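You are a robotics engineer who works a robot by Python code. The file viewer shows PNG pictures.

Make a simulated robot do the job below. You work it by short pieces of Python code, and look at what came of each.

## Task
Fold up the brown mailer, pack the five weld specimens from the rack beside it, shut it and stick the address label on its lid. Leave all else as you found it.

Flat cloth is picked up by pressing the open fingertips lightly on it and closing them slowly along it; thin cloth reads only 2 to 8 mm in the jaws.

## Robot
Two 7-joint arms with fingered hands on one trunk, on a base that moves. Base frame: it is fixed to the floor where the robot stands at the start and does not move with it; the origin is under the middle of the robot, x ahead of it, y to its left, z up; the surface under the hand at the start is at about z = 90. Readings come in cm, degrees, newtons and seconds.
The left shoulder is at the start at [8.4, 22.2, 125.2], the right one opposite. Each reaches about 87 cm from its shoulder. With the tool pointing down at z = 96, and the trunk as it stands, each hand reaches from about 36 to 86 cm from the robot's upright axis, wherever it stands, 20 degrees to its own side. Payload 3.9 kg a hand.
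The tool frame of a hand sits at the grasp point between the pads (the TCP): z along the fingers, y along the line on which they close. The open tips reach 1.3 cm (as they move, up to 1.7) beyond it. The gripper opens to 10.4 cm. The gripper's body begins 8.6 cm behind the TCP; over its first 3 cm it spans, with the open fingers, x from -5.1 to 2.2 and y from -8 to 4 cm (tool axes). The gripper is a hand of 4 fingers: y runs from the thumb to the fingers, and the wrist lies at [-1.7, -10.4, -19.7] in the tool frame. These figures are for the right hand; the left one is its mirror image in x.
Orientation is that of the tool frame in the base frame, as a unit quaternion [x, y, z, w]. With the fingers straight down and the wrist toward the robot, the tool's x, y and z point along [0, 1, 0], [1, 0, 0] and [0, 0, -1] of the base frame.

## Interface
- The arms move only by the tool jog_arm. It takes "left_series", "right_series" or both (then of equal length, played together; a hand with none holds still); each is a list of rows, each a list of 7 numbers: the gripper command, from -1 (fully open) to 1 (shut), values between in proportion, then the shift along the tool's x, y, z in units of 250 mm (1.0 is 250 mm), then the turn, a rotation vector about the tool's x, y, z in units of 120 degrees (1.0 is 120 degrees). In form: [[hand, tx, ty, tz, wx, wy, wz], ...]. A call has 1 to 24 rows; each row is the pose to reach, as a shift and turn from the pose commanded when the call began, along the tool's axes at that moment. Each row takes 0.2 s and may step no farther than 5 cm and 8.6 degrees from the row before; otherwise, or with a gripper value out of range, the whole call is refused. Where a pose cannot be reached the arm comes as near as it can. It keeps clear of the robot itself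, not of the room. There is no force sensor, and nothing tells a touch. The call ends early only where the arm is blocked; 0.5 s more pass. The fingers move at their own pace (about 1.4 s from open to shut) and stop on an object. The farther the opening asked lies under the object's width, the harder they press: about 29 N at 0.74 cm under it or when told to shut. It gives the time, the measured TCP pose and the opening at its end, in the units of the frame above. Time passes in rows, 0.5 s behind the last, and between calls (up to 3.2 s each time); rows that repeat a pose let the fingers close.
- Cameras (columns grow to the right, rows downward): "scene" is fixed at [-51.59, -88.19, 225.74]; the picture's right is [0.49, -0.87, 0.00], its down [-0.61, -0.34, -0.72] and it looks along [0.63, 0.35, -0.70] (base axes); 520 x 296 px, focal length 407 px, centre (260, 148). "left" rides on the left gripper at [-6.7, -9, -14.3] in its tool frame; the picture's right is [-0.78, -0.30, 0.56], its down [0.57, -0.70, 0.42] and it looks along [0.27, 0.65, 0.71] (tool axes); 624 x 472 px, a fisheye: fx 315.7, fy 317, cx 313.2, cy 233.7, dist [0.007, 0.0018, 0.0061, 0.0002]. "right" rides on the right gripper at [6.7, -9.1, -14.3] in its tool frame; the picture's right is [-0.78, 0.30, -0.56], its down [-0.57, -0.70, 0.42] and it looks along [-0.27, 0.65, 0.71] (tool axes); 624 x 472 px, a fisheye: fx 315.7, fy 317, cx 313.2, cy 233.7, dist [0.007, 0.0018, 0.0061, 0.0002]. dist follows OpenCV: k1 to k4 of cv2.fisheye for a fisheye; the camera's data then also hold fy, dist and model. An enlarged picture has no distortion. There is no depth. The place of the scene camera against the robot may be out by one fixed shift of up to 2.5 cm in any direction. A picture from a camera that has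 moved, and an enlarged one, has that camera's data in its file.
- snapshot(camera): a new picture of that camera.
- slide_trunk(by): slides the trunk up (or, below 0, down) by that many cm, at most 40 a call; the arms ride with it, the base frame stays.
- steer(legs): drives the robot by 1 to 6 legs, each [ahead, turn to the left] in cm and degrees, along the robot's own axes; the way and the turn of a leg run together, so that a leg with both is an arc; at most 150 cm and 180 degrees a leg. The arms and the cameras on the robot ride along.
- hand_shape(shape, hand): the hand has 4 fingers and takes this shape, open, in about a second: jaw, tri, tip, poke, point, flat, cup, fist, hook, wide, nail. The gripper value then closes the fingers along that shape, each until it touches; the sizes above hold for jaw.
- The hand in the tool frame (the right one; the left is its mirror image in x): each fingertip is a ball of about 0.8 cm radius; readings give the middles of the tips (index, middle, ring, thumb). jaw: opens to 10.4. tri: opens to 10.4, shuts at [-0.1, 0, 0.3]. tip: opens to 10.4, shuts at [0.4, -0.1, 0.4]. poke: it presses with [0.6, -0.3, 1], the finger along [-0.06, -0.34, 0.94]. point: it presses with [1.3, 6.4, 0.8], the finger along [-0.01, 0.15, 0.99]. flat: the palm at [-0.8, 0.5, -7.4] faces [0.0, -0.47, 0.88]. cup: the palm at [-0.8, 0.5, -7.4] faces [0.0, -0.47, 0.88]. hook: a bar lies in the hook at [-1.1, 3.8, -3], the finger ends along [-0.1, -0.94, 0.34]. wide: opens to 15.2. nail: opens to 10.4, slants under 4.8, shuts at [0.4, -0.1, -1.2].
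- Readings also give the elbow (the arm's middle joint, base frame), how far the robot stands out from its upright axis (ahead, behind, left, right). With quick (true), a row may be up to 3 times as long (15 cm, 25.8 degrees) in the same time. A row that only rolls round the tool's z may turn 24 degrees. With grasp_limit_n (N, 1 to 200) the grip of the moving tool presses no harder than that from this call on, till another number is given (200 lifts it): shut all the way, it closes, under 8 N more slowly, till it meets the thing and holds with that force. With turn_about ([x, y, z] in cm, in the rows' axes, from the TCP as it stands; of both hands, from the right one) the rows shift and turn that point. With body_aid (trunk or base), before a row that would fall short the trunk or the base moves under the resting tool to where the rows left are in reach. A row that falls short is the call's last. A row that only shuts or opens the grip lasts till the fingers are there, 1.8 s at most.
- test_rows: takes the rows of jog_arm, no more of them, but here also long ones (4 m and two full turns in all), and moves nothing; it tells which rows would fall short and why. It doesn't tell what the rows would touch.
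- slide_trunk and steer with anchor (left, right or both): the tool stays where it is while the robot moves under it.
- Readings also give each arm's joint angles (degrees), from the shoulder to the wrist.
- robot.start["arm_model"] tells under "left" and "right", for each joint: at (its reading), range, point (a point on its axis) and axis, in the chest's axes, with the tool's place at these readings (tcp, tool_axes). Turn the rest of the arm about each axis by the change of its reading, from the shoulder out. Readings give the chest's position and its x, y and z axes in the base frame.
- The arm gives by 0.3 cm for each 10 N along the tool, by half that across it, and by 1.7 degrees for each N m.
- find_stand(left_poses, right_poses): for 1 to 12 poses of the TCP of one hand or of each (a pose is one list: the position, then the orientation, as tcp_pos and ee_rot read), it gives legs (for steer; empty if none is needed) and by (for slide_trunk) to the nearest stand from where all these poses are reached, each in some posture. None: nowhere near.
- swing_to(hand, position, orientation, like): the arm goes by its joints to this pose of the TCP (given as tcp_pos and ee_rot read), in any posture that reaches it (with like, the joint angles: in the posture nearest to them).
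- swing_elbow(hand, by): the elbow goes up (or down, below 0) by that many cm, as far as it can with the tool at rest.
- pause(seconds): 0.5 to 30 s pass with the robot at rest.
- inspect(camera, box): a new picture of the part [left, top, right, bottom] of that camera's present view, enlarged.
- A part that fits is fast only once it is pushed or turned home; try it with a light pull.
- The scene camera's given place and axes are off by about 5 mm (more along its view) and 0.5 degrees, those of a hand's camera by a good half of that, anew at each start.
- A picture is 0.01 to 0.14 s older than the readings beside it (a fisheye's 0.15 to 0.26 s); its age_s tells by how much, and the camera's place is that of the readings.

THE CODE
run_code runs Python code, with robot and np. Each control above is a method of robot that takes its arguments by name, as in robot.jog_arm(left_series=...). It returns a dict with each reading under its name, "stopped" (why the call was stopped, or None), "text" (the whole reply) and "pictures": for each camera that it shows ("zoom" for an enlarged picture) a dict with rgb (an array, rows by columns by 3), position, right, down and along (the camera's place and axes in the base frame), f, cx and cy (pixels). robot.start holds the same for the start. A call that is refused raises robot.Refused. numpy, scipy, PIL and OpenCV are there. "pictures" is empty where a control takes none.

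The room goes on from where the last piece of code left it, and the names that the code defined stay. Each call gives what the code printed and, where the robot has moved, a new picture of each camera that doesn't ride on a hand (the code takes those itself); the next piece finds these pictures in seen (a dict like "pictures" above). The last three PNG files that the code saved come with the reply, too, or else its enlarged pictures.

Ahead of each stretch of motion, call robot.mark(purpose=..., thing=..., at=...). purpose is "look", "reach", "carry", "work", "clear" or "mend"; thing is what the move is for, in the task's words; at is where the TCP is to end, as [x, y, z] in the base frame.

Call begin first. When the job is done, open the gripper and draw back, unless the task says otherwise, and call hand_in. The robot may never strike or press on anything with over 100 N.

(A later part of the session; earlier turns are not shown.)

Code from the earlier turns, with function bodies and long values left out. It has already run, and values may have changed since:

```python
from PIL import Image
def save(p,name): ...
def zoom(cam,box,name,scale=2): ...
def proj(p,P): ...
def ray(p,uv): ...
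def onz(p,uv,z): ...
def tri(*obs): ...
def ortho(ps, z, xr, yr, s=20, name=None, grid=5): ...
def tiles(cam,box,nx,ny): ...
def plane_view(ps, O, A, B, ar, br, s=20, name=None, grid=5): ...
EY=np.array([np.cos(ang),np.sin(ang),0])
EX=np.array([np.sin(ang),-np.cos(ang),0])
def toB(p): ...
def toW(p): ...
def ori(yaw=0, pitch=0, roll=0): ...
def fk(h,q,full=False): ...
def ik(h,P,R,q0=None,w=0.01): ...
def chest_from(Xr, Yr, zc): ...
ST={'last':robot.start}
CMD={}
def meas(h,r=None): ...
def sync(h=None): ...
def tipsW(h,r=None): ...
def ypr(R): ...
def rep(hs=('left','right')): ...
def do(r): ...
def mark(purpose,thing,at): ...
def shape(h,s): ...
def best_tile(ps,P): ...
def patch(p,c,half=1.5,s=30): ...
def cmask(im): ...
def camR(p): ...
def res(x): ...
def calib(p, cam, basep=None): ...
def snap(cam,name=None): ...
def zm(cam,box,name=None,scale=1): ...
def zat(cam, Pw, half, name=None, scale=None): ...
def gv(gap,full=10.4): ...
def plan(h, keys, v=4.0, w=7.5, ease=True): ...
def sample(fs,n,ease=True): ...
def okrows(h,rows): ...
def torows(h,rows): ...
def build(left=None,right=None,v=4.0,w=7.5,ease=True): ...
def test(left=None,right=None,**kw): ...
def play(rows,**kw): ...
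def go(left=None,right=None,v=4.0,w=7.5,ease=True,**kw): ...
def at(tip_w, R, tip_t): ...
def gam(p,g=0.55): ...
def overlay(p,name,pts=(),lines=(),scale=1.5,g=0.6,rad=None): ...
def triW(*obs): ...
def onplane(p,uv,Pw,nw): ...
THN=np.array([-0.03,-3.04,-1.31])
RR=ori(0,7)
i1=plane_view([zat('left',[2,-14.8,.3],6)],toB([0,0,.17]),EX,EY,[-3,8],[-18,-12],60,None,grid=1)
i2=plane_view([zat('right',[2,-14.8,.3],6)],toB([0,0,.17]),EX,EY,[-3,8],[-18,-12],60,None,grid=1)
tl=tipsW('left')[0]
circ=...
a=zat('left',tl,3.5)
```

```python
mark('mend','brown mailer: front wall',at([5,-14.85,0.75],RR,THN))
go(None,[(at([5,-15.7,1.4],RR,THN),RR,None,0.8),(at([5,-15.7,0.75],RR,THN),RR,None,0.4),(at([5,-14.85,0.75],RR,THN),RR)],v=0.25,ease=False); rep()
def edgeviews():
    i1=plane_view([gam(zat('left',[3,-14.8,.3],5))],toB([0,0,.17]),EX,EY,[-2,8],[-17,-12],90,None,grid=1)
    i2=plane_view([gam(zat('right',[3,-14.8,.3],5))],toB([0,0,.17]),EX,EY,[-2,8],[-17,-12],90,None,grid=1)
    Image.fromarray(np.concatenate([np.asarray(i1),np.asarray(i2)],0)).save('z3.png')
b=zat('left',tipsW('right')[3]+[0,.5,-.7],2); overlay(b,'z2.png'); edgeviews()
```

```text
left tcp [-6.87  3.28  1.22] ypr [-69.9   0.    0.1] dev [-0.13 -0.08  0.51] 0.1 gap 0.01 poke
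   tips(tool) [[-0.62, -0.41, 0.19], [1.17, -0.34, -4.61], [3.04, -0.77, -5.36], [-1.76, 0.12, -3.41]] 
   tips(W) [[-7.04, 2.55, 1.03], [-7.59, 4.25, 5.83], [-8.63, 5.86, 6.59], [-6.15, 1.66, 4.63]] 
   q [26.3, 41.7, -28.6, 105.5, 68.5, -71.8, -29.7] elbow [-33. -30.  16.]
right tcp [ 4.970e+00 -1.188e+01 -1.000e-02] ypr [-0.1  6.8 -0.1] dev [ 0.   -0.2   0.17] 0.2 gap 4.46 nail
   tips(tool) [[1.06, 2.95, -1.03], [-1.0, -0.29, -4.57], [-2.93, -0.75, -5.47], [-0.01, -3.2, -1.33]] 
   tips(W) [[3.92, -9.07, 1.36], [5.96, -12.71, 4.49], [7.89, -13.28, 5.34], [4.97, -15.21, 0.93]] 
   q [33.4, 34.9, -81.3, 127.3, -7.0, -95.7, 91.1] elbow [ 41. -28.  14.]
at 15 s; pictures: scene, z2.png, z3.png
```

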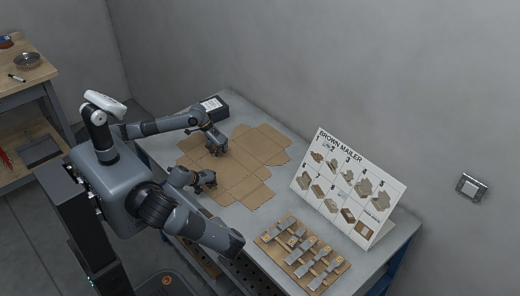

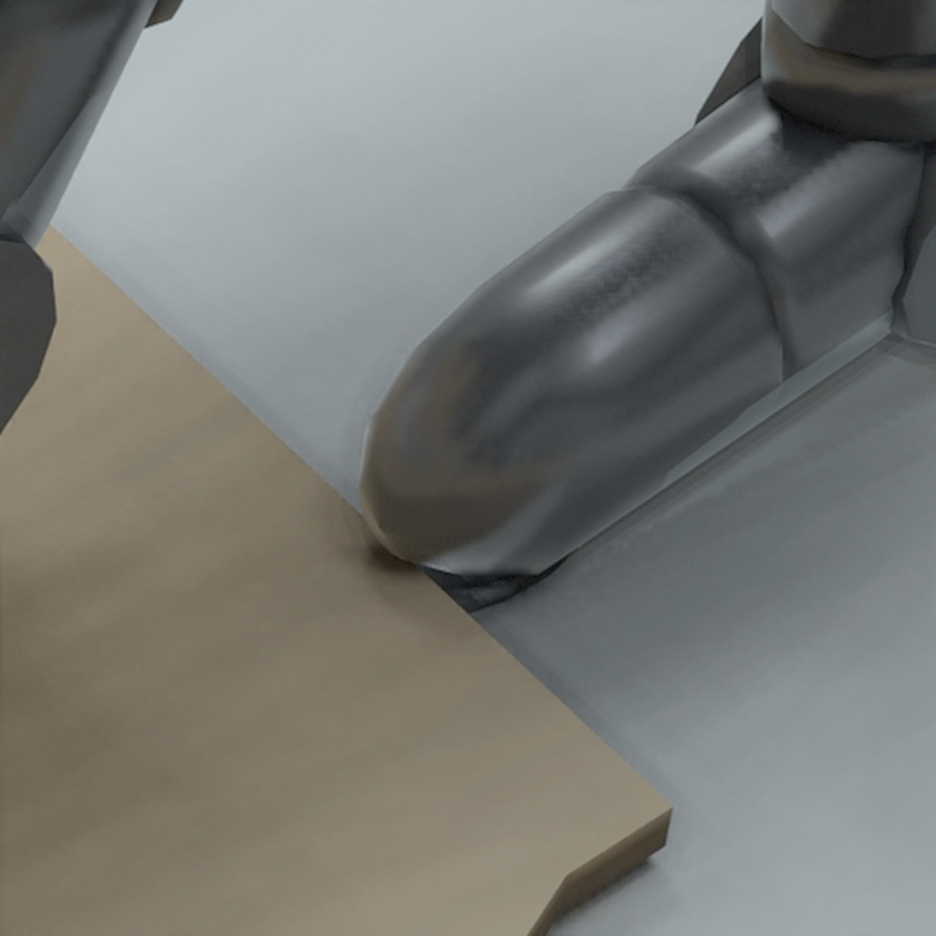

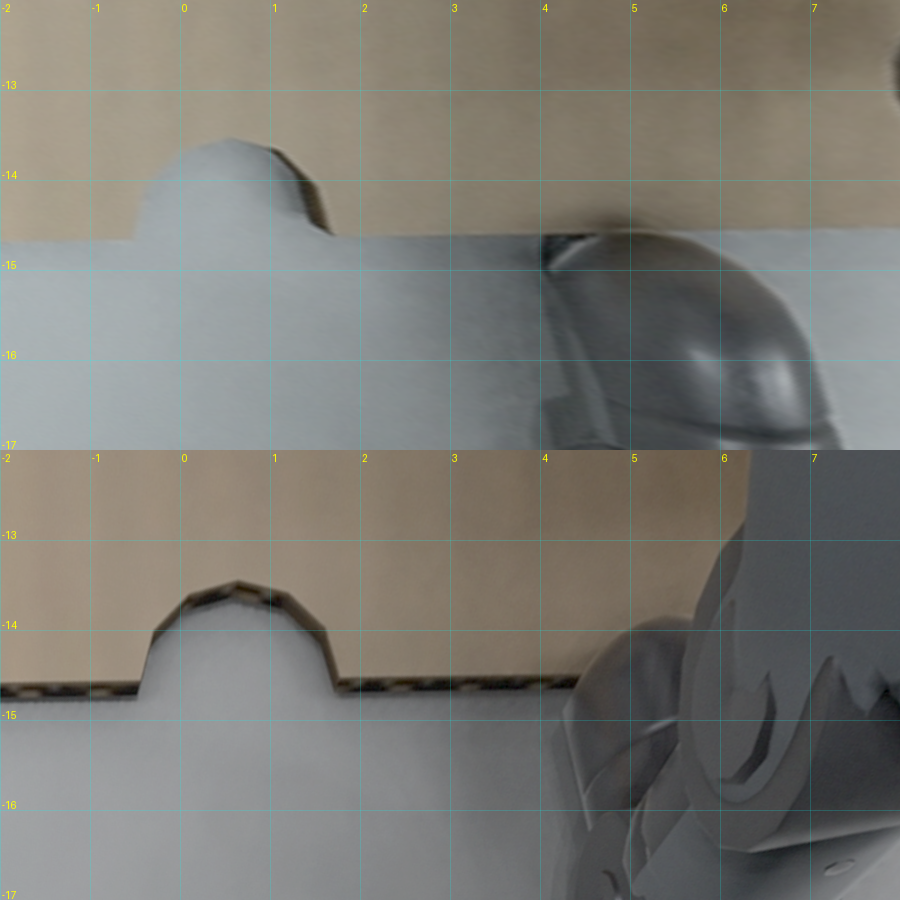

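```python
mark('work','brown mailer: front wall',at([5,-14.7,1.7],RR,THN))
go(None,[(at([5,-14.8,1.1],RR,THN),RR),(at([5,-14.7,1.7],RR,THN),RR)],v=0.2,ease=False); rep()
b=zat('left',tipsW('right')[3]+[0,.5,-.7],2); overlay(b,'z2.png'); edgeviews()
```

```text
left tcp [-6.71  3.49  1.34] ypr [-69.9   0.    0. ] dev [0.03 0.13 0.63] 0.1 gap 0.01 poke
   tips(tool) [[-0.6, -0.45, 0.06], [1.17, -0.34, -4.61], [3.04, -0.77, -5.36], [-1.76, 0.12, -3.41]] 
   tips(W) [[-6.93, 2.77, 1.28], [-7.43, 4.47, 5.95], [-8.48, 6.08, 6.7], [-5.99, 1.88, 4.75]] 
   q [26.3, 41.6, -28.6, 105.6, 68.6, -71.7, -29.6] elbow [-33. -30.  16.]
right tcp [  5.05 -11.4    0.61] ypr [-0.2  7.  -0.2] dev [ 0.08  0.13 -0.16] 0.3 gap 4.26 nail
   tips(tool) [[1.06, 2.95, -1.03], [-1.0, -0.29, -4.57], [-2.93, -0.75, -5.47], [0.12, -2.8, -1.37]] 
   tips(W) [[4.0, -8.59, 1.99], [6.03, -12.25, 5.11], [7.96, -12.82, 5.96], [4.92, -14.34, 1.63]] 
   q [33.9, 34.8, -80.4, 127.8, -6.3, -96.5, 90.4] elbow [ 41. -28.  14.]
at 16 s; pictures: scene, z2.png, z3.png
```

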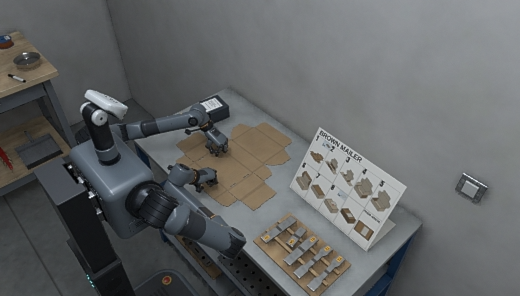

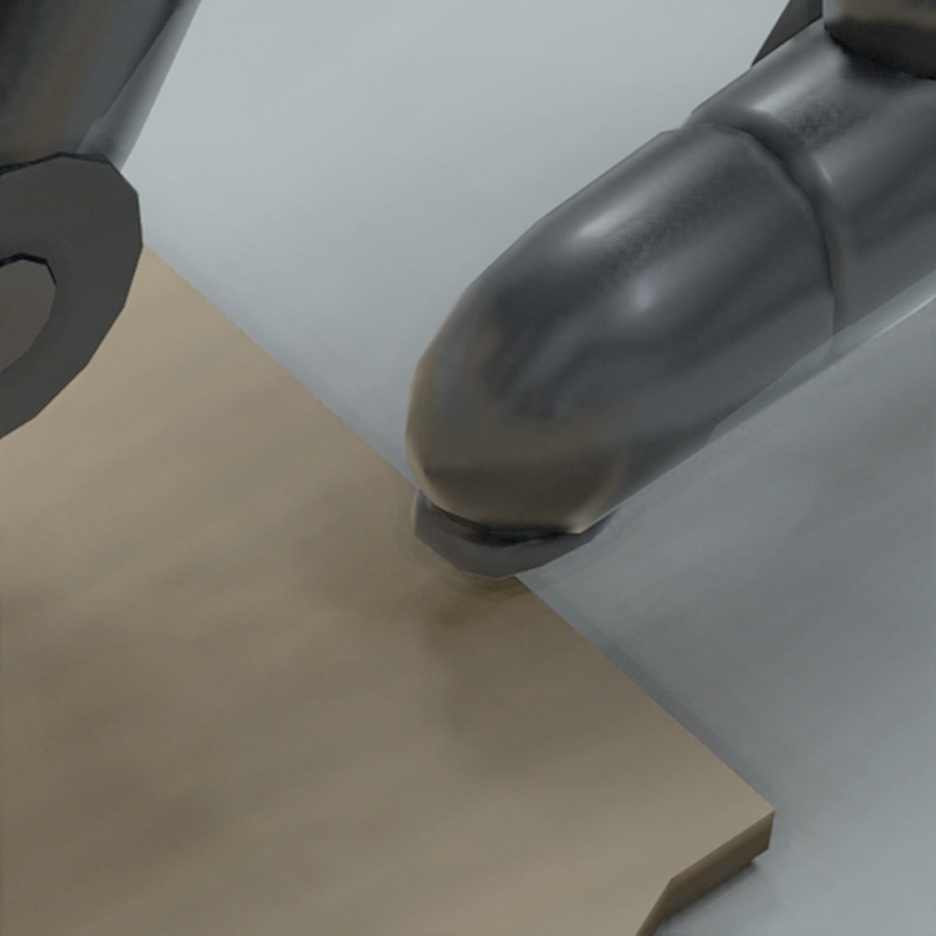

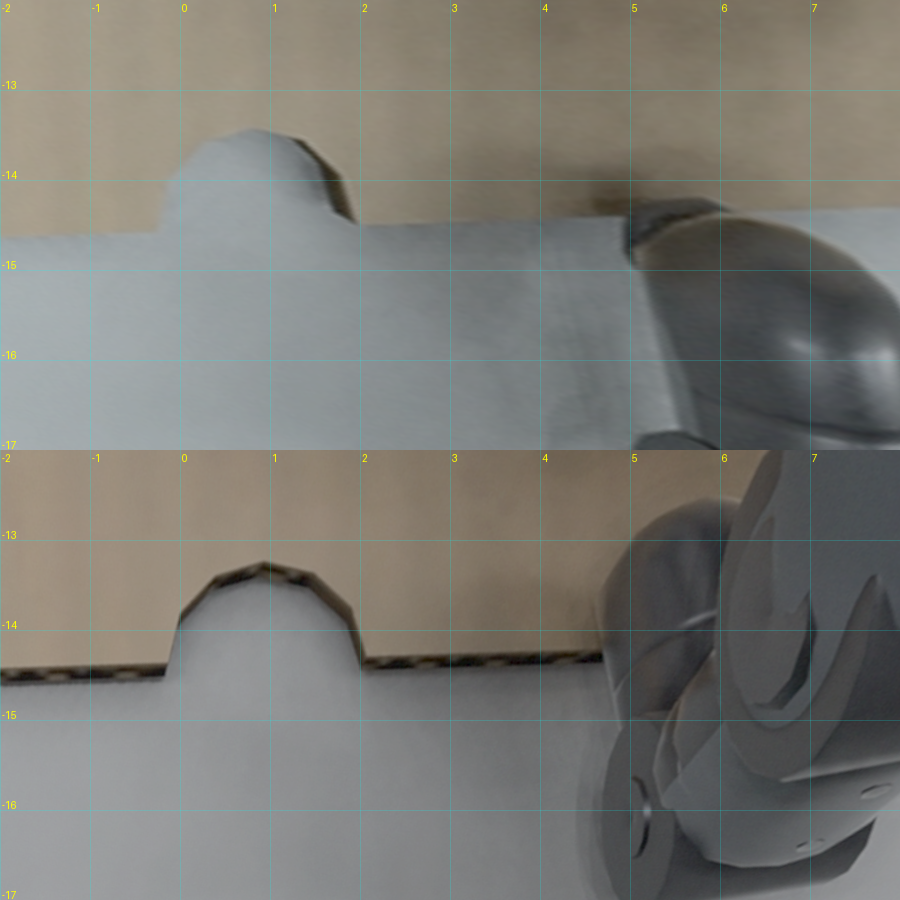

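```python
PKL=np.array([-0.6,-0.43,0.15]); RL=ori(-70,22)
mark('work','brown mailer: draw it to the bench edge',at([-7.0,2.6-17.3,0.62],RL,PKL))
go([(at([-7.0,2.6,0.7],ori(-70,11),PKL),ori(-70,11)),(at([-7.0,2.6,0.62],RL,PKL),RL)],[(at([5,-17.0,2.6],RR,THN),RR)]); rep()
r=do(robot.steer(legs=[[-17.3,0]])); print(r['text'])
old=dict(CMD); sync(); rep()
snap('left','l.png'); snap('right','r.png');
```

```text
left tcp [-7.07  3.13  1.27] ypr [-69.8  21.8  -0.1] dev [-0.19 -0.15  0.35] 0.3 gap 0.01 poke
   tips(tool) [[-0.55, -0.43, 0.19], [1.17, -0.34, -4.61], [3.04, -0.77, -5.36], [-1.76, 0.12, -3.41]] 
   tips(W) [[-7.19, 2.5, 0.93], [-9.38, 3.53, 5.42], [-10.66, 5.06, 5.96], [-7.55, 1.09, 4.48]] 
   q [14.4, 39.5, -16.5, 105.0, 84.8, -60.8, -48.6] elbow [-33. -35.  13.]
right tcp [  4.91 -13.66   1.55] ypr [-0.2  7.1 -0.3] dev [-0.06  0.16 -0.12] 0.4 gap 4.31 nail
   tips(tool) [[1.06, 2.95, -1.03], [-1.0, -0.29, -4.57], [-2.93, -0.75, -5.47], [0.06, -2.95, -1.29]] 
   tips(W) [[3.86, -10.86, 2.93], [5.89, -14.52, 6.05], [7.81, -15.09, 6.9], [4.84, -16.75, 2.46]] 
   q [32.6, 34.4, -81.9, 131.4, -8.5, -100.3, 90.6] elbow [ 41. -28.  14.]
clock: 19.4
left_tcp_pos: [39.97, 0.04, 91.25]
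left_ee_rot: [0.982, 0.013, 0.002, 0.189]
left_finger_gap: 0.01
left_shape: poke
left_fingertips: [[-0.55, -0.43, 0.19], [1.17, -0.34, -4.61], [3.04, -0.77, -5.36], [-1.75, 0.03, -3.49]]
left_joint angles: [14.4, 39.4, -16.6, 105.0, 84.8, -60.7, -48.7]
left_elbow: [12.31, 37.68, 103.67]
right_tcp_pos: [19.98, -5.77, 91.6]
right_ee_rot: [0.812, 0.58, 0.034, 0.052]
right_finger_gap: 4.31
right_shape: nail
right_fingertips: [[1.06, 2.95, -1.03], [-1.0, -0.29, -4.57], [-2.93, -0.75, -5.47], [0.06, -2.95, -1.29]]
right_joint angles: [32.6, 34.4, -81.9, 131.3, -8.4, -100.3, 90.6]
right_elbow: [-4.91, -34.87, 104.07]
trunk travel left (down, up): [-70.0, 24.0]
robot x, y, heading: [-16.28, 5.48, -18.9]
stands out: [59.8, 23.5, 47.4, 40.7]
chest position: [-16.52, 5.67, 124.65]
chest axes: [[0.9458, -0.3248, 0.0004], [0.3248, 0.9458, 0.0], [-0.0004, 0.0001, 1.0]]
left tcp [ -6.91 -14.02   1.25] ypr [-69.8  21.8  -0.1] dev [0. 0. 0.] 0.0 gap 0.01 poke
   tips(tool) [[-0.55, -0.43, 0.19], [1.17, -0.34, -4.61], [3.04, -0.77, -5.36], [-1.75, 0.03, -3.49]] 
   tips(W) [[-7.02, -14.65, 0.91], [-9.21, -13.62, 5.4], [-10.5, -12.1, 5.94], [-7.49, -16.1, 4.5]] 
   q [14.4, 39.4, -16.6, 105.0, 84.8, -60.7, -48.7] elbow [-34. -52.  14.]
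right tcp [  5.01 -31.09   1.6 ] ypr [-0.2  7.1 -0.3] dev [0. 0. 0.] 0.0 gap 4.31 nail
   tips(tool) [[1.06, 2.95, -1.03], [-1.0, -0.29, -4.57], [-2.93, -0.75, -5.47], [0.06, -2.95, -1.29]] 
   tips(W) [[3.95, -28.29, 2.98], [5.98, -31.95, 6.1], [7.9, -32.52, 6.95], [4.93, -34.18, 2.51]] 
   q [32.6, 34.4, -81.9, 131.3, -8.4, -100.3, 90.6] elbow [ 41. -45.  14.]
at 19 s; pictures: scene, l.png, r.png
```

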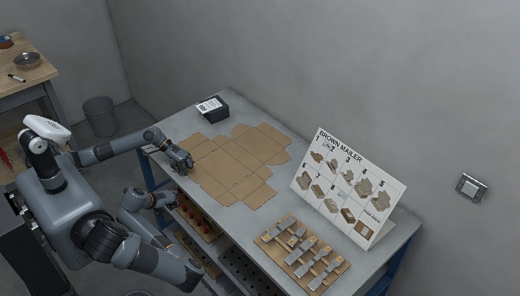

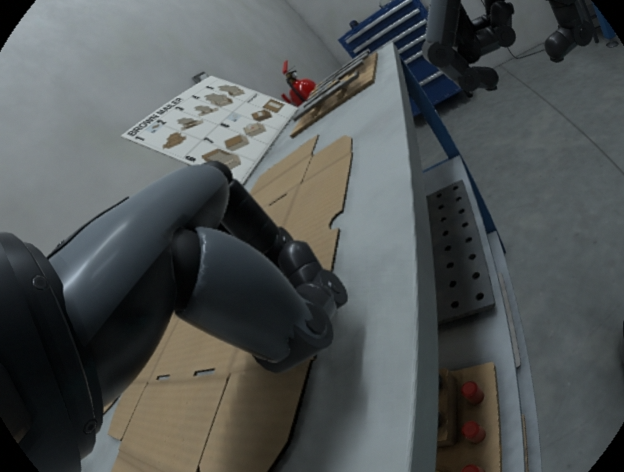

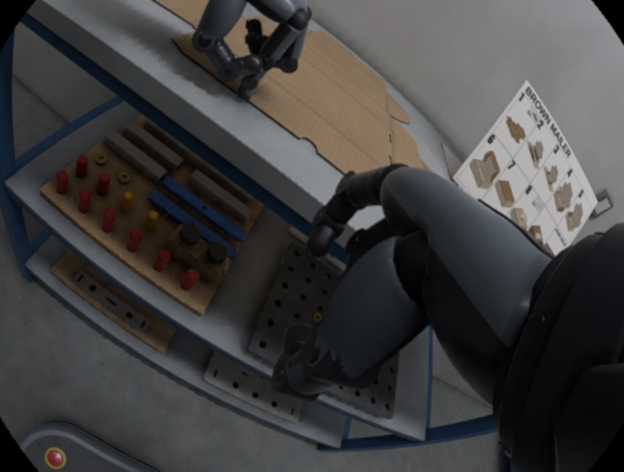

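```python
tl=tipsW('left')[0]
a=zat('right',tl,3.0)
circ=[[tl+.8*np.array([np.cos(t)*.94,np.cos(t)*.34,np.sin(t)]) for t in np.linspace(0,2*np.pi,17)]]
overlay(a,'z1.png',[tl],circ)
a=zat('scene',tl,6); overlay(a,'z2.png',[tl],circ,scale=2)
def scene_tiles(c,half=(34,34)):
    b=snap('scene'); P=np.array([toB([c[0]+i*half[0],c[1]+j*half[1],0]) for i in(-1,1) for j in(-1,1)]); uv=proj(b,P)
    lo=np.maximum(uv.min(0),0);hi=np.minimum(uv.max(0),[520,296]); out=[]
    nx=int(np.ceil((hi[0]-lo[0])/85));ny=int(np.ceil((hi[1]-lo[1])/46))
    w=(hi[0]-lo[0])/nx;h=(hi[1]-lo[1])/ny
    for i in range(nx):
        for j in range(ny): out.append(zm('scene',[lo[0]+i*w-3,lo[1]+j*h-3,lo[0]+(i+1)*w+3,lo[1]+(j+1)*h+3]))
    return out
T=scene_tiles((0,8),(32,32)); plane_view(T,toB([0,0,.17]),EX,EY,[-32,32],[-24,42],18,'z3.png');
```

```text
at 19 s; pictures: z1.png, z2.png, z3.png
```

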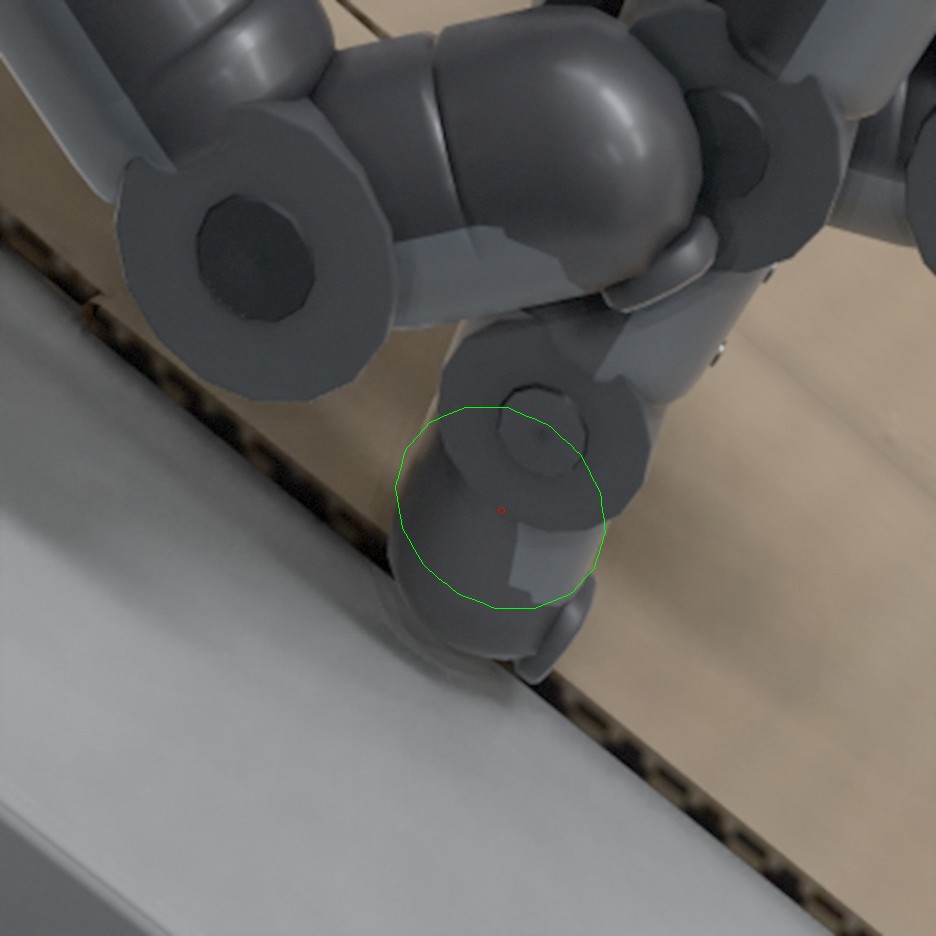

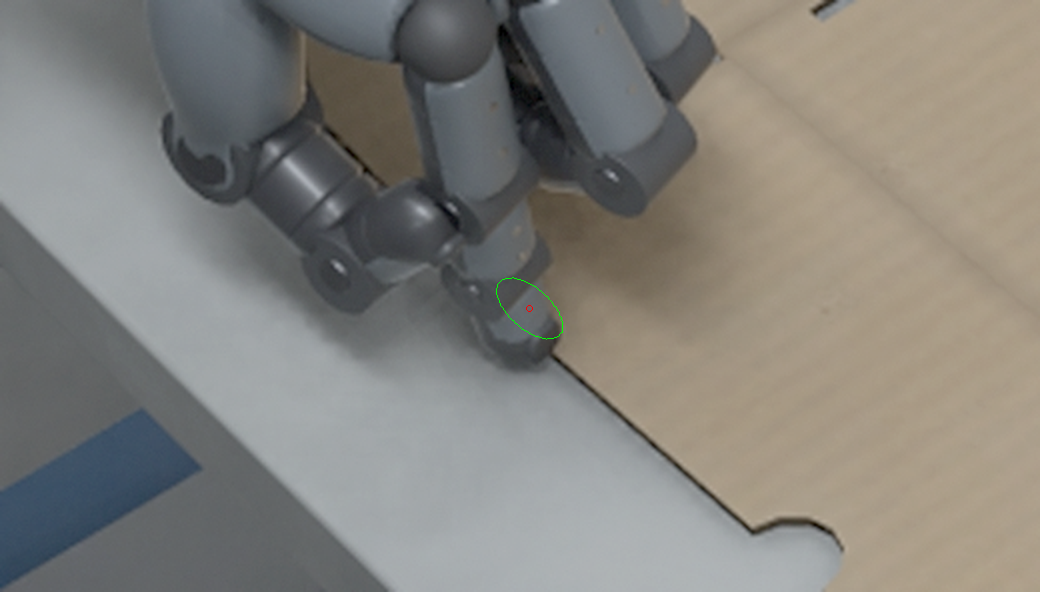

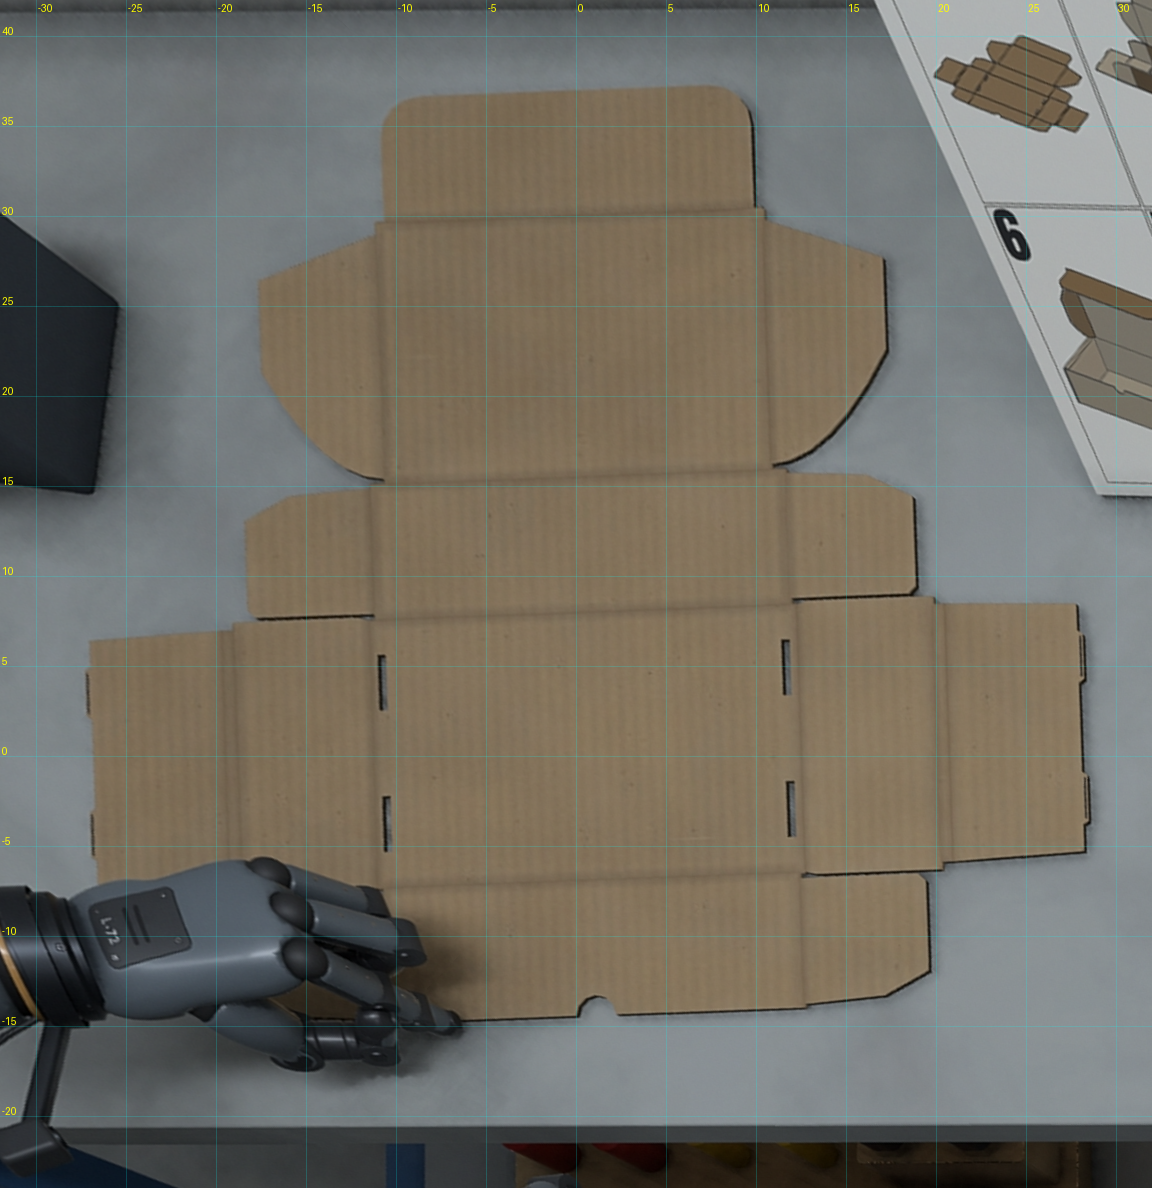

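```python
CMD['left']=(CMD['left'][0]-[0,0,.3],CMD['left'][1])
IXN=np.array([1.06,2.95,-1.03])
RL=ori(-10,-8); RR=ori(5,-3)
kl=[(at([-9,-12,4],ori(-60,15),PKL),ori(-60,15)),(at([-22.5,7.0,4],RL,PKL),RL),(at([-23.5,8.2,1.0],RL,PKL),RL,None,1.5)]
kr=[(at([9,-24,6],ori(0,5),IXN),ori(0,5)),(at([23,8.5,4],RR,IXN),RR),(at([24,10.0,1.0],RR,IXN),RR,None,1.5)]
test(kl,kr)
```

```text
15 rows: every row is in reach
left fingertips at the last pose, as now bent (base frame): [[66.4, 8.6, 91.2], [67.9, 9.8, 95.9], [68.6, 11.6, 96.8], [66.6, 7.2, 94.7]]
right fingertips at the last pose, as now bent (base frame): [[52.8, -36.9, 91.1], [49.4, -38.3, 94.7], [48.6, -40.0, 95.5], [46.9, -36.4, 91.6]]
at 19 s; pictures: scene
```

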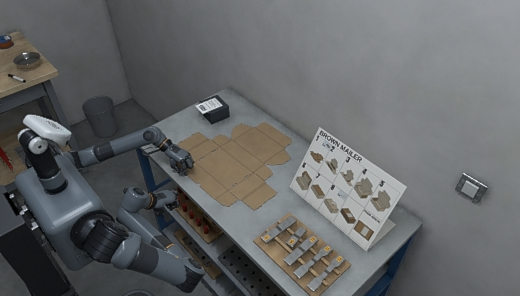

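```python
RL=ori(0,-8); RR=ori(0,-3)
kl=[(at([-9,-12,4],ori(-60,15),PKL),ori(-60,15)),(at([-20.3,6.6,4],RL,PKL),RL),(at([-20.8,7.6,1.0],RL,PKL),RL,None,1.5)]
kr=[(at([9,-24,6],ori(0,5),IXN),ori(0,5)),(at([21.5,8.5,4],RR,IXN),RR),(at([22.3,9.7,1.0],RR,IXN),RR,None,1.5)]
test(kl,kr)
mark('mend','brown mailer: far edges of the side flaps',kr[-1][0])
go(kl,kr); rep()
a=zat('left',tipsW('left')[0]+[0,0,-.5],3.5); overlay(a,'z1.png');a=zat('right',tipsW('right')[0]+[0,0,-.5],3.5); overlay(a,'z2.png');
a=zat('scene',tipsW('right')[0]+[0,0,-.5],4); overlay(a,'z3.png',scale=2);
```

```text
15 rows: every row is in reach
left fingertips at the last pose, as now bent (base frame): [[65.0, 6.3, 91.2], [66.3, 7.6, 95.9], [66.6, 9.5, 96.8], [65.4, 4.8, 94.7]]
right fingertips at the last pose, as now bent (base frame): [[53.1, -35.2, 91.1], [49.5, -36.3, 94.7], [48.6, -38.0, 95.5], [47.2, -34.2, 91.6]]
left tcp [-21.4    8.11   1.37] ypr [-0.4 -7.9  0.1] dev [0.   0.07 0.28] 0.4 gap 0.01 poke
   tips(tool) [[-0.67, -1.23, -0.21], [1.17, -0.34, -4.61], [3.04, -0.77, -5.36], [-1.68, -0.38, -3.51]] 
   tips(W) [[-20.73, 6.92, 1.75], [-22.55, 8.42, 5.99], [-24.42, 8.11, 6.79], [-19.71, 8.21, 4.89]] 
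   q [57.9, 26.8, -32.1, 41.7, 41.1, -61.0, 15.2] elbow [-23. -35.  24.]
right tcp [23.35  6.91  0.17] ypr [-0.1 -3.1  0.1] dev [-0.01  0.21  0.04] 0.1 gap 4.31 nail
   tips(tool) [[1.06, 2.95, -1.03], [-1.0, -0.29, -4.57], [-2.93, -0.75, -5.47], [0.06, -2.95, -1.29]] 
   tips(W) [[22.3, 9.91, 1.04], [24.36, 6.86, 4.75], [26.29, 6.44, 5.67], [23.29, 4.03, 1.62]] 
   q [58.1, 32.1, -57.4, 59.3, 44.1, -54.9, 42.2] elbow [ 37. -35.  24.]
at 24 s; pictures: scene, z1.png, z2.png, z3.png
```

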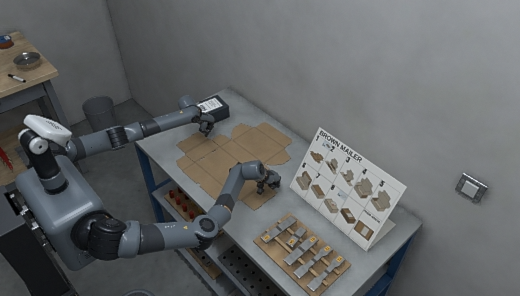

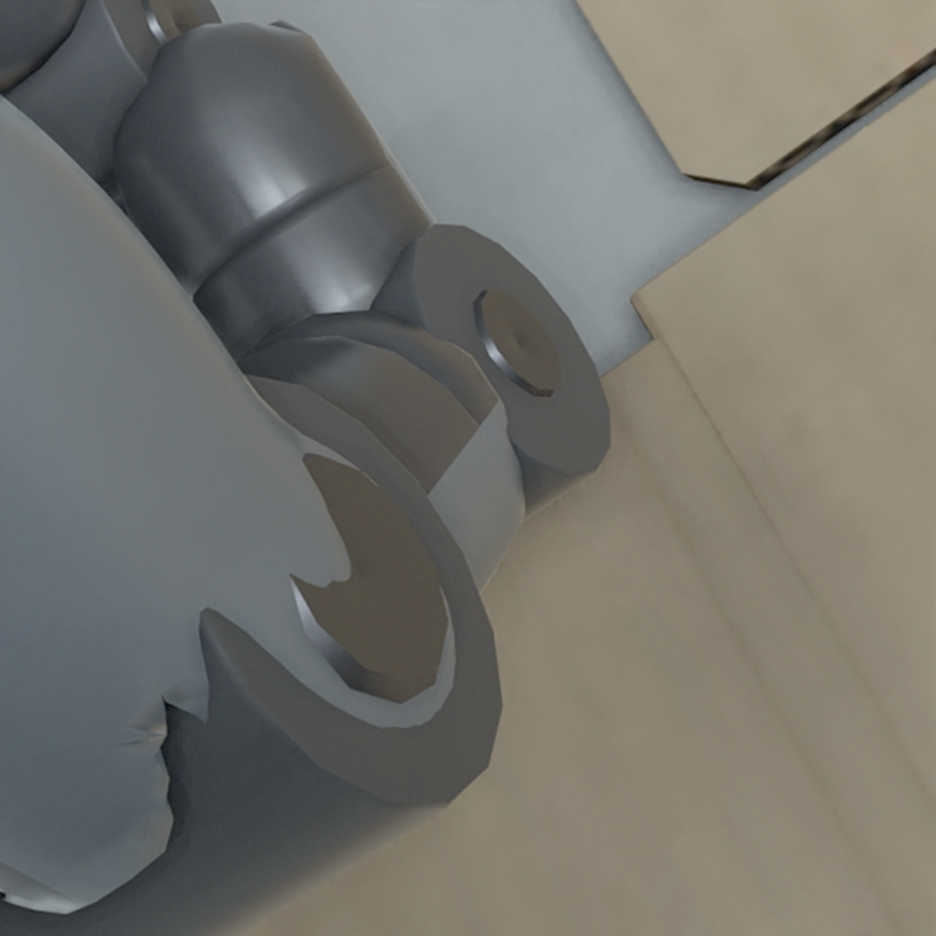

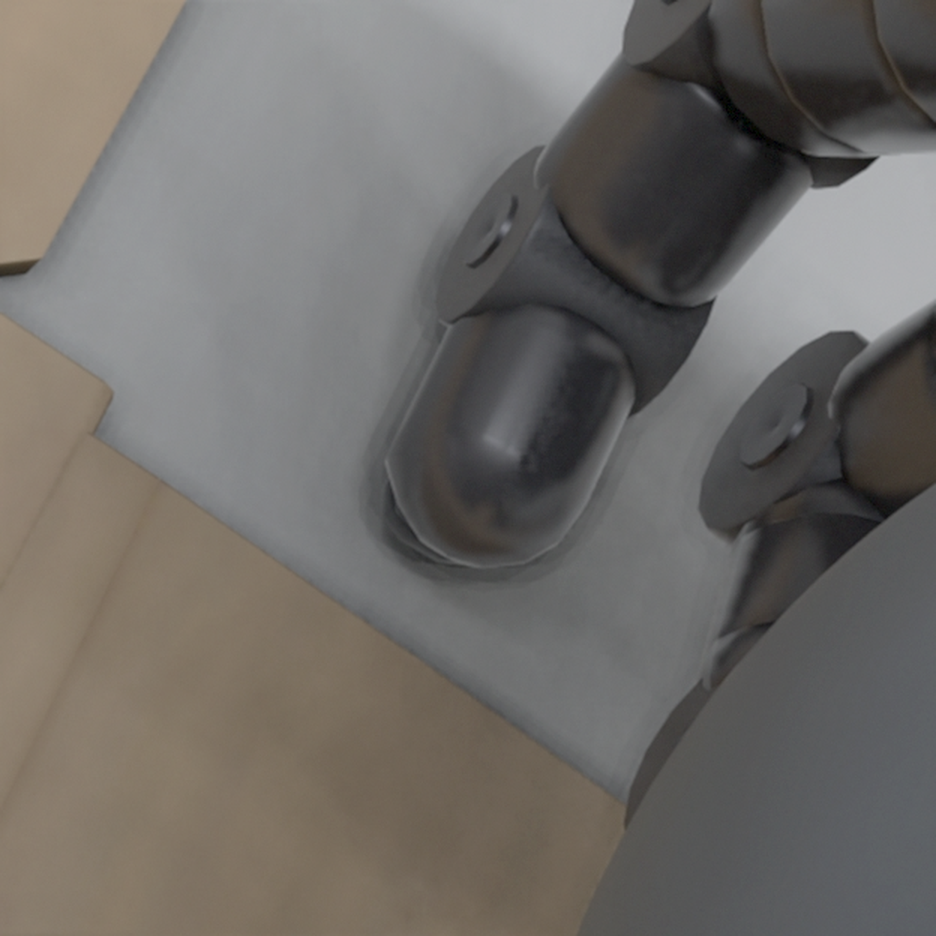

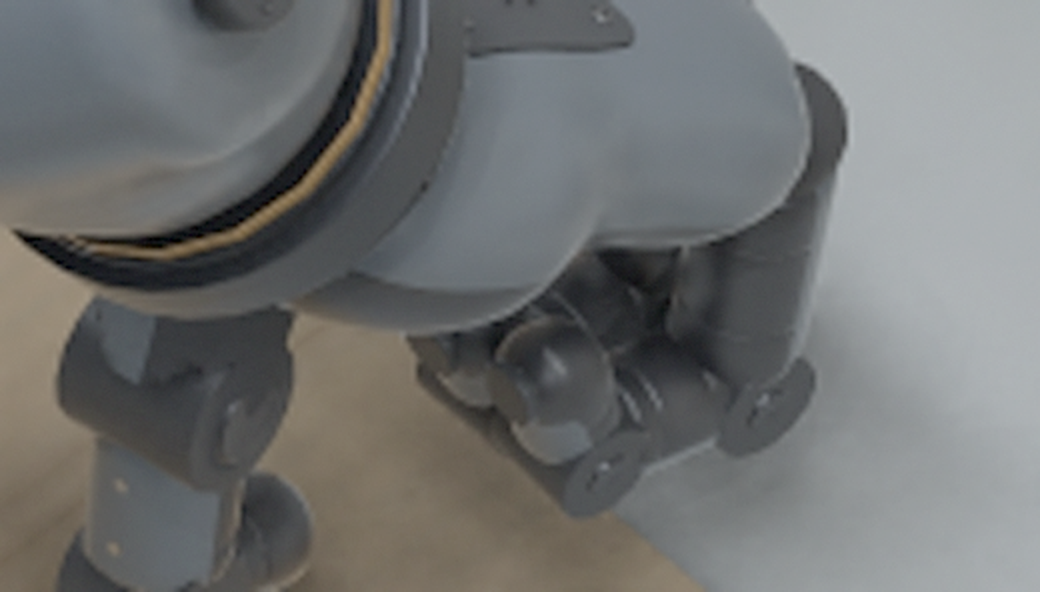

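```python
CMD['left']=(CMD['left'][0]+[0,0,.3],CMD['left'][1])
pl=CMD['left'][0]; pr=CMD['right'][0]
mark('work','brown mailer: draw it to the bench edge',pr+[0,-19.3,0])
kl=[(pl+[0,.7,-.1],RL,None,.5),(pl+[0,.7,-.6],RL,None,.4),(pl+[0,-4,-.55],RL,None,1.2)]
kr=[(pr+[0,-.3,-.08],RR,None,.12),(pr+[0,-6.0,-.08],RR,None,1.5)]
go(kl,kr,ease=False); rep()
T=scene_tiles((0,8),(32,32)); plane_view(T,toB([0,0,.17]),EX,EY,[-32,32],[-26,42],14,'z3.png');
```

```text
left tcp [-21.54   4.04   0.7 ] ypr [-0.4 -7.9  0.1] dev [-0.14 -0.   -0.14] 0.4 gap 0.01 poke
   tips(tool) [[-0.65, -1.09, -0.22], [1.17, -0.34, -4.61], [3.04, -0.77, -5.36], [-1.73, -0.3, -3.47]] 
   tips(W) [[-20.9, 2.99, 1.07], [-22.7, 4.35, 5.32], [-24.57, 4.04, 6.12], [-19.8, 4.21, 4.17]] 
   q [45.9, 31.8, -29.0, 62.5, 36.7, -66.9, 21.4] elbow [-27. -38.  20.]
right tcp [23.33  0.83  0.13] ypr [-0.1 -3.1  0.2] dev [-0.03  0.13  0.08] 0.3 gap 4.31 nail
   tips(tool) [[1.03, 2.88, -1.2], [-1.0, -0.29, -4.57], [-2.93, -0.75, -5.47], [0.06, -2.95, -1.29]] 
   tips(W) [[22.31, 3.77, 1.18], [24.35, 0.78, 4.7], [26.28, 0.37, 5.62], [23.27, -2.05, 1.58]] 
   q [49.3, 42.1, -56.7, 81.4, 38.3, -60.2, 51.8] elbow [ 43. -39.  23.]
at 26 s; pictures: scene, z3.png
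```

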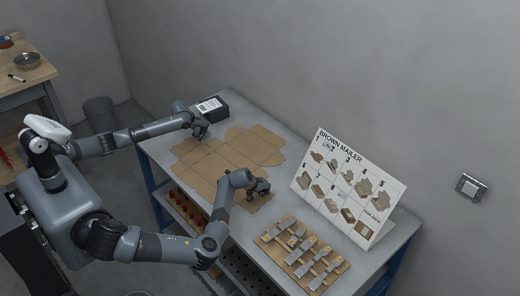

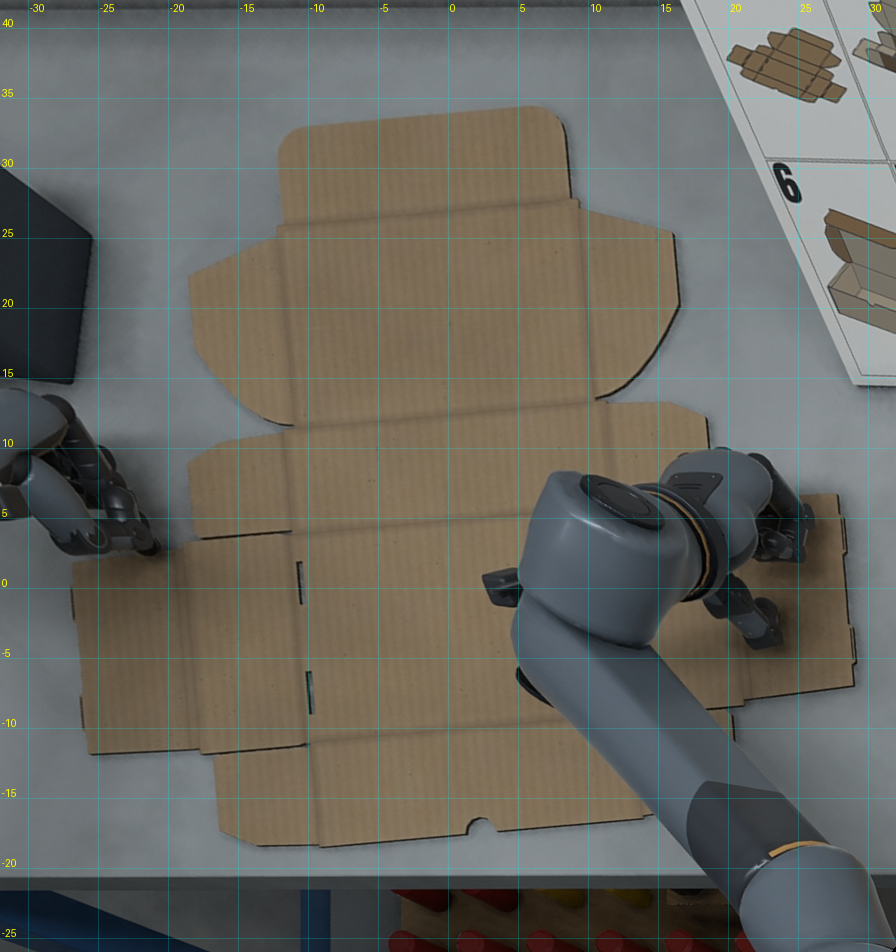

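```python
mark('mend','brown mailer: far edge of the right flap',at([22.3,7.6,0.72],RR,IXN))
go(None,[(at([22.3,4.5,2.0],RR,IXN),RR),(at([22.3,7.5,1.9],RR,IXN),RR),(at([22.3,7.7,0.72],RR,IXN),RR,None,.7)],v=1.8)
pl=CMD['left'][0]
mark('work','brown mailer: draw it to the bench edge',at([22.3,-9.35,0.72],RR,IXN))
go([(pl+[0,-.3,-.1],RL,None,.12),(pl+[0,-12.35,-.12],RL,None,1.6)],[(at([22.3,5.5,0.72],RR,IXN),RR,None,.9),(at([22.3,-9.35,0.72],RR,IXN),RR,None,1.95)],ease=False); rep()
T=scene_tiles((0,-4),(32,32)); plane_view(T,toB([0,0,.17]),EX,EY,[-32,32],[-36,26],16,'z3.png');
```

```text
left tcp [-21.52  -8.22   0.62] ypr [-0.4 -7.9  0.1] dev [-0.12  0.09 -0.1 ] 0.4 gap 0.01 poke
   tips(tool) [[-0.44, -1.6, -0.54], [1.17, -0.34, -4.61], [3.04, -0.77, -5.36], [-1.74, -0.22, -3.45]] 
   tips(W) [[-21.09, -9.73, 1.37], [-22.67, -7.91, 5.24], [-24.54, -8.22, 6.04], [-19.77, -7.97, 4.06]] 
   q [22.0, 41.5, -23.2, 100.2, 32.6, -76.6, 31.4] elbow [-33. -49.  15.]
right tcp [ 23.43 -12.29  -0.16] ypr [-0.1 -3.1  0.2] dev [ 0.07  0.06 -0.01] 0.3 gap 4.29 nail
   tips(tool) [[1.07, 2.92, -1.06], [-1.0, -0.29, -4.57], [-2.93, -0.75, -5.47], [0.06, -2.95, -1.29]] 
   tips(W) [[22.37, -9.32, 0.75], [24.45, -12.34, 4.41], [26.38, -12.75, 5.33], [23.37, -15.17, 1.29]] 
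   q [33.5, 57.1, -54.9, 114.1, 28.7, -67.4, 65.4] elbow [ 50. -47.  22.]
at 31 s; pictures: scene, z3.png
```

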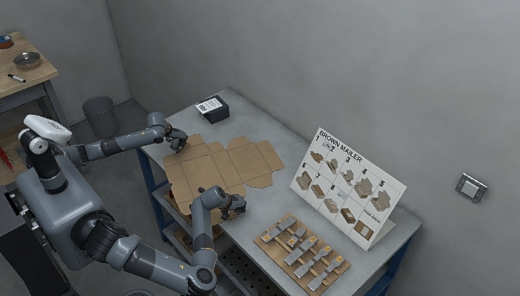

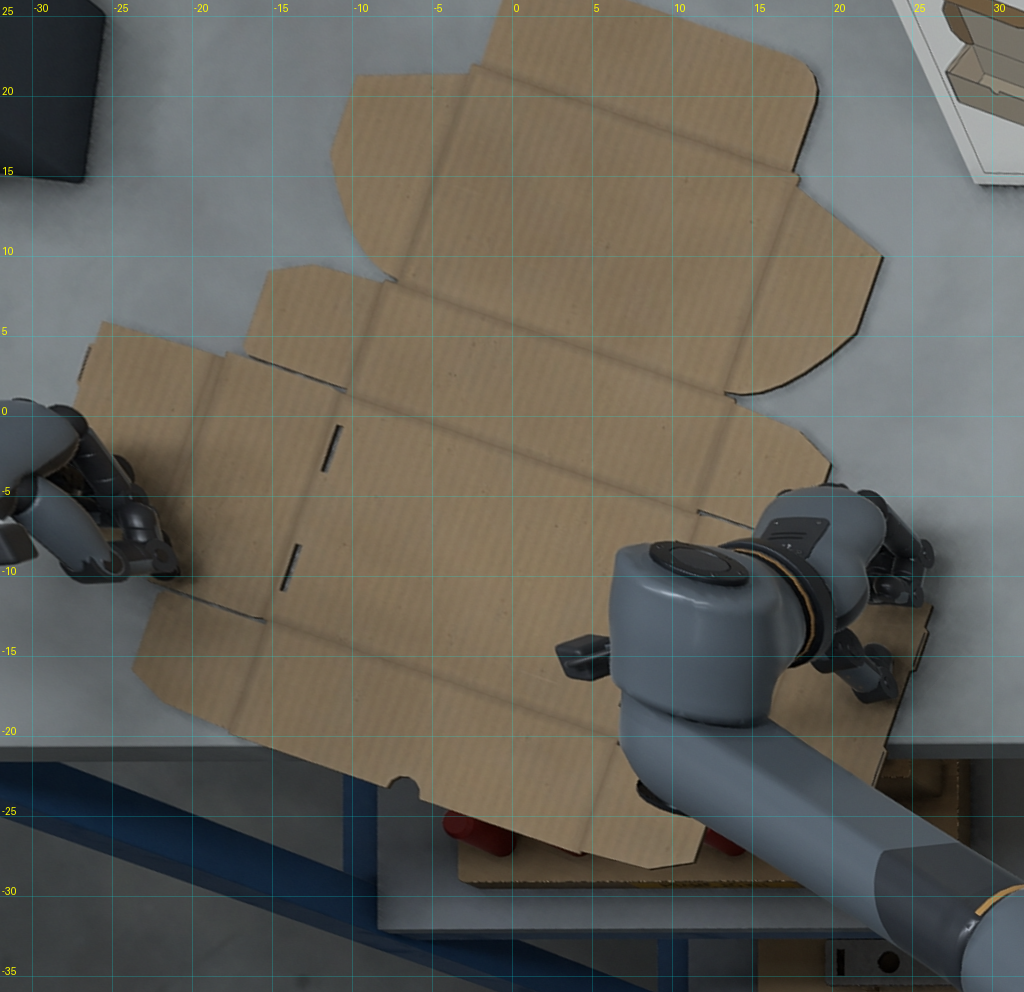

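```python
def cam_tiles(cam,box=(0,0,624,472),nx=3,ny=3):
    out=[];w=(box[2]-box[0])/nx;h=(box[3]-box[1])/ny
    for i in range(nx):
        for j in range(ny): out.append(zm(cam,[box[0]+i*w-6,box[1]+j*h-6,box[0]+(i+1)*w+6,box[1]+(j+1)*h+6]))
    return out
snap('left','l.png'); snap('right','r.png')
TLn=cam_tiles('left',(260,0,624,472),2,3); TRn=cam_tiles('right',(0,0,364,472),2,3)
i1=plane_view(TLn,toB([0,0,.17]),EX,EY,[-22,24],[-28,10],22,None,grid=2)
i2=plane_view(TRn,toB([0,0,.17]),EX,EY,[-22,24],[-28,10],22,None,grid=2)
Image.fromarray(np.concatenate([np.asarray(i1),np.asarray(i2)],0)).save('z3.png')
```

```text
at 31 s; pictures: l.png, r.png, z3.png
```

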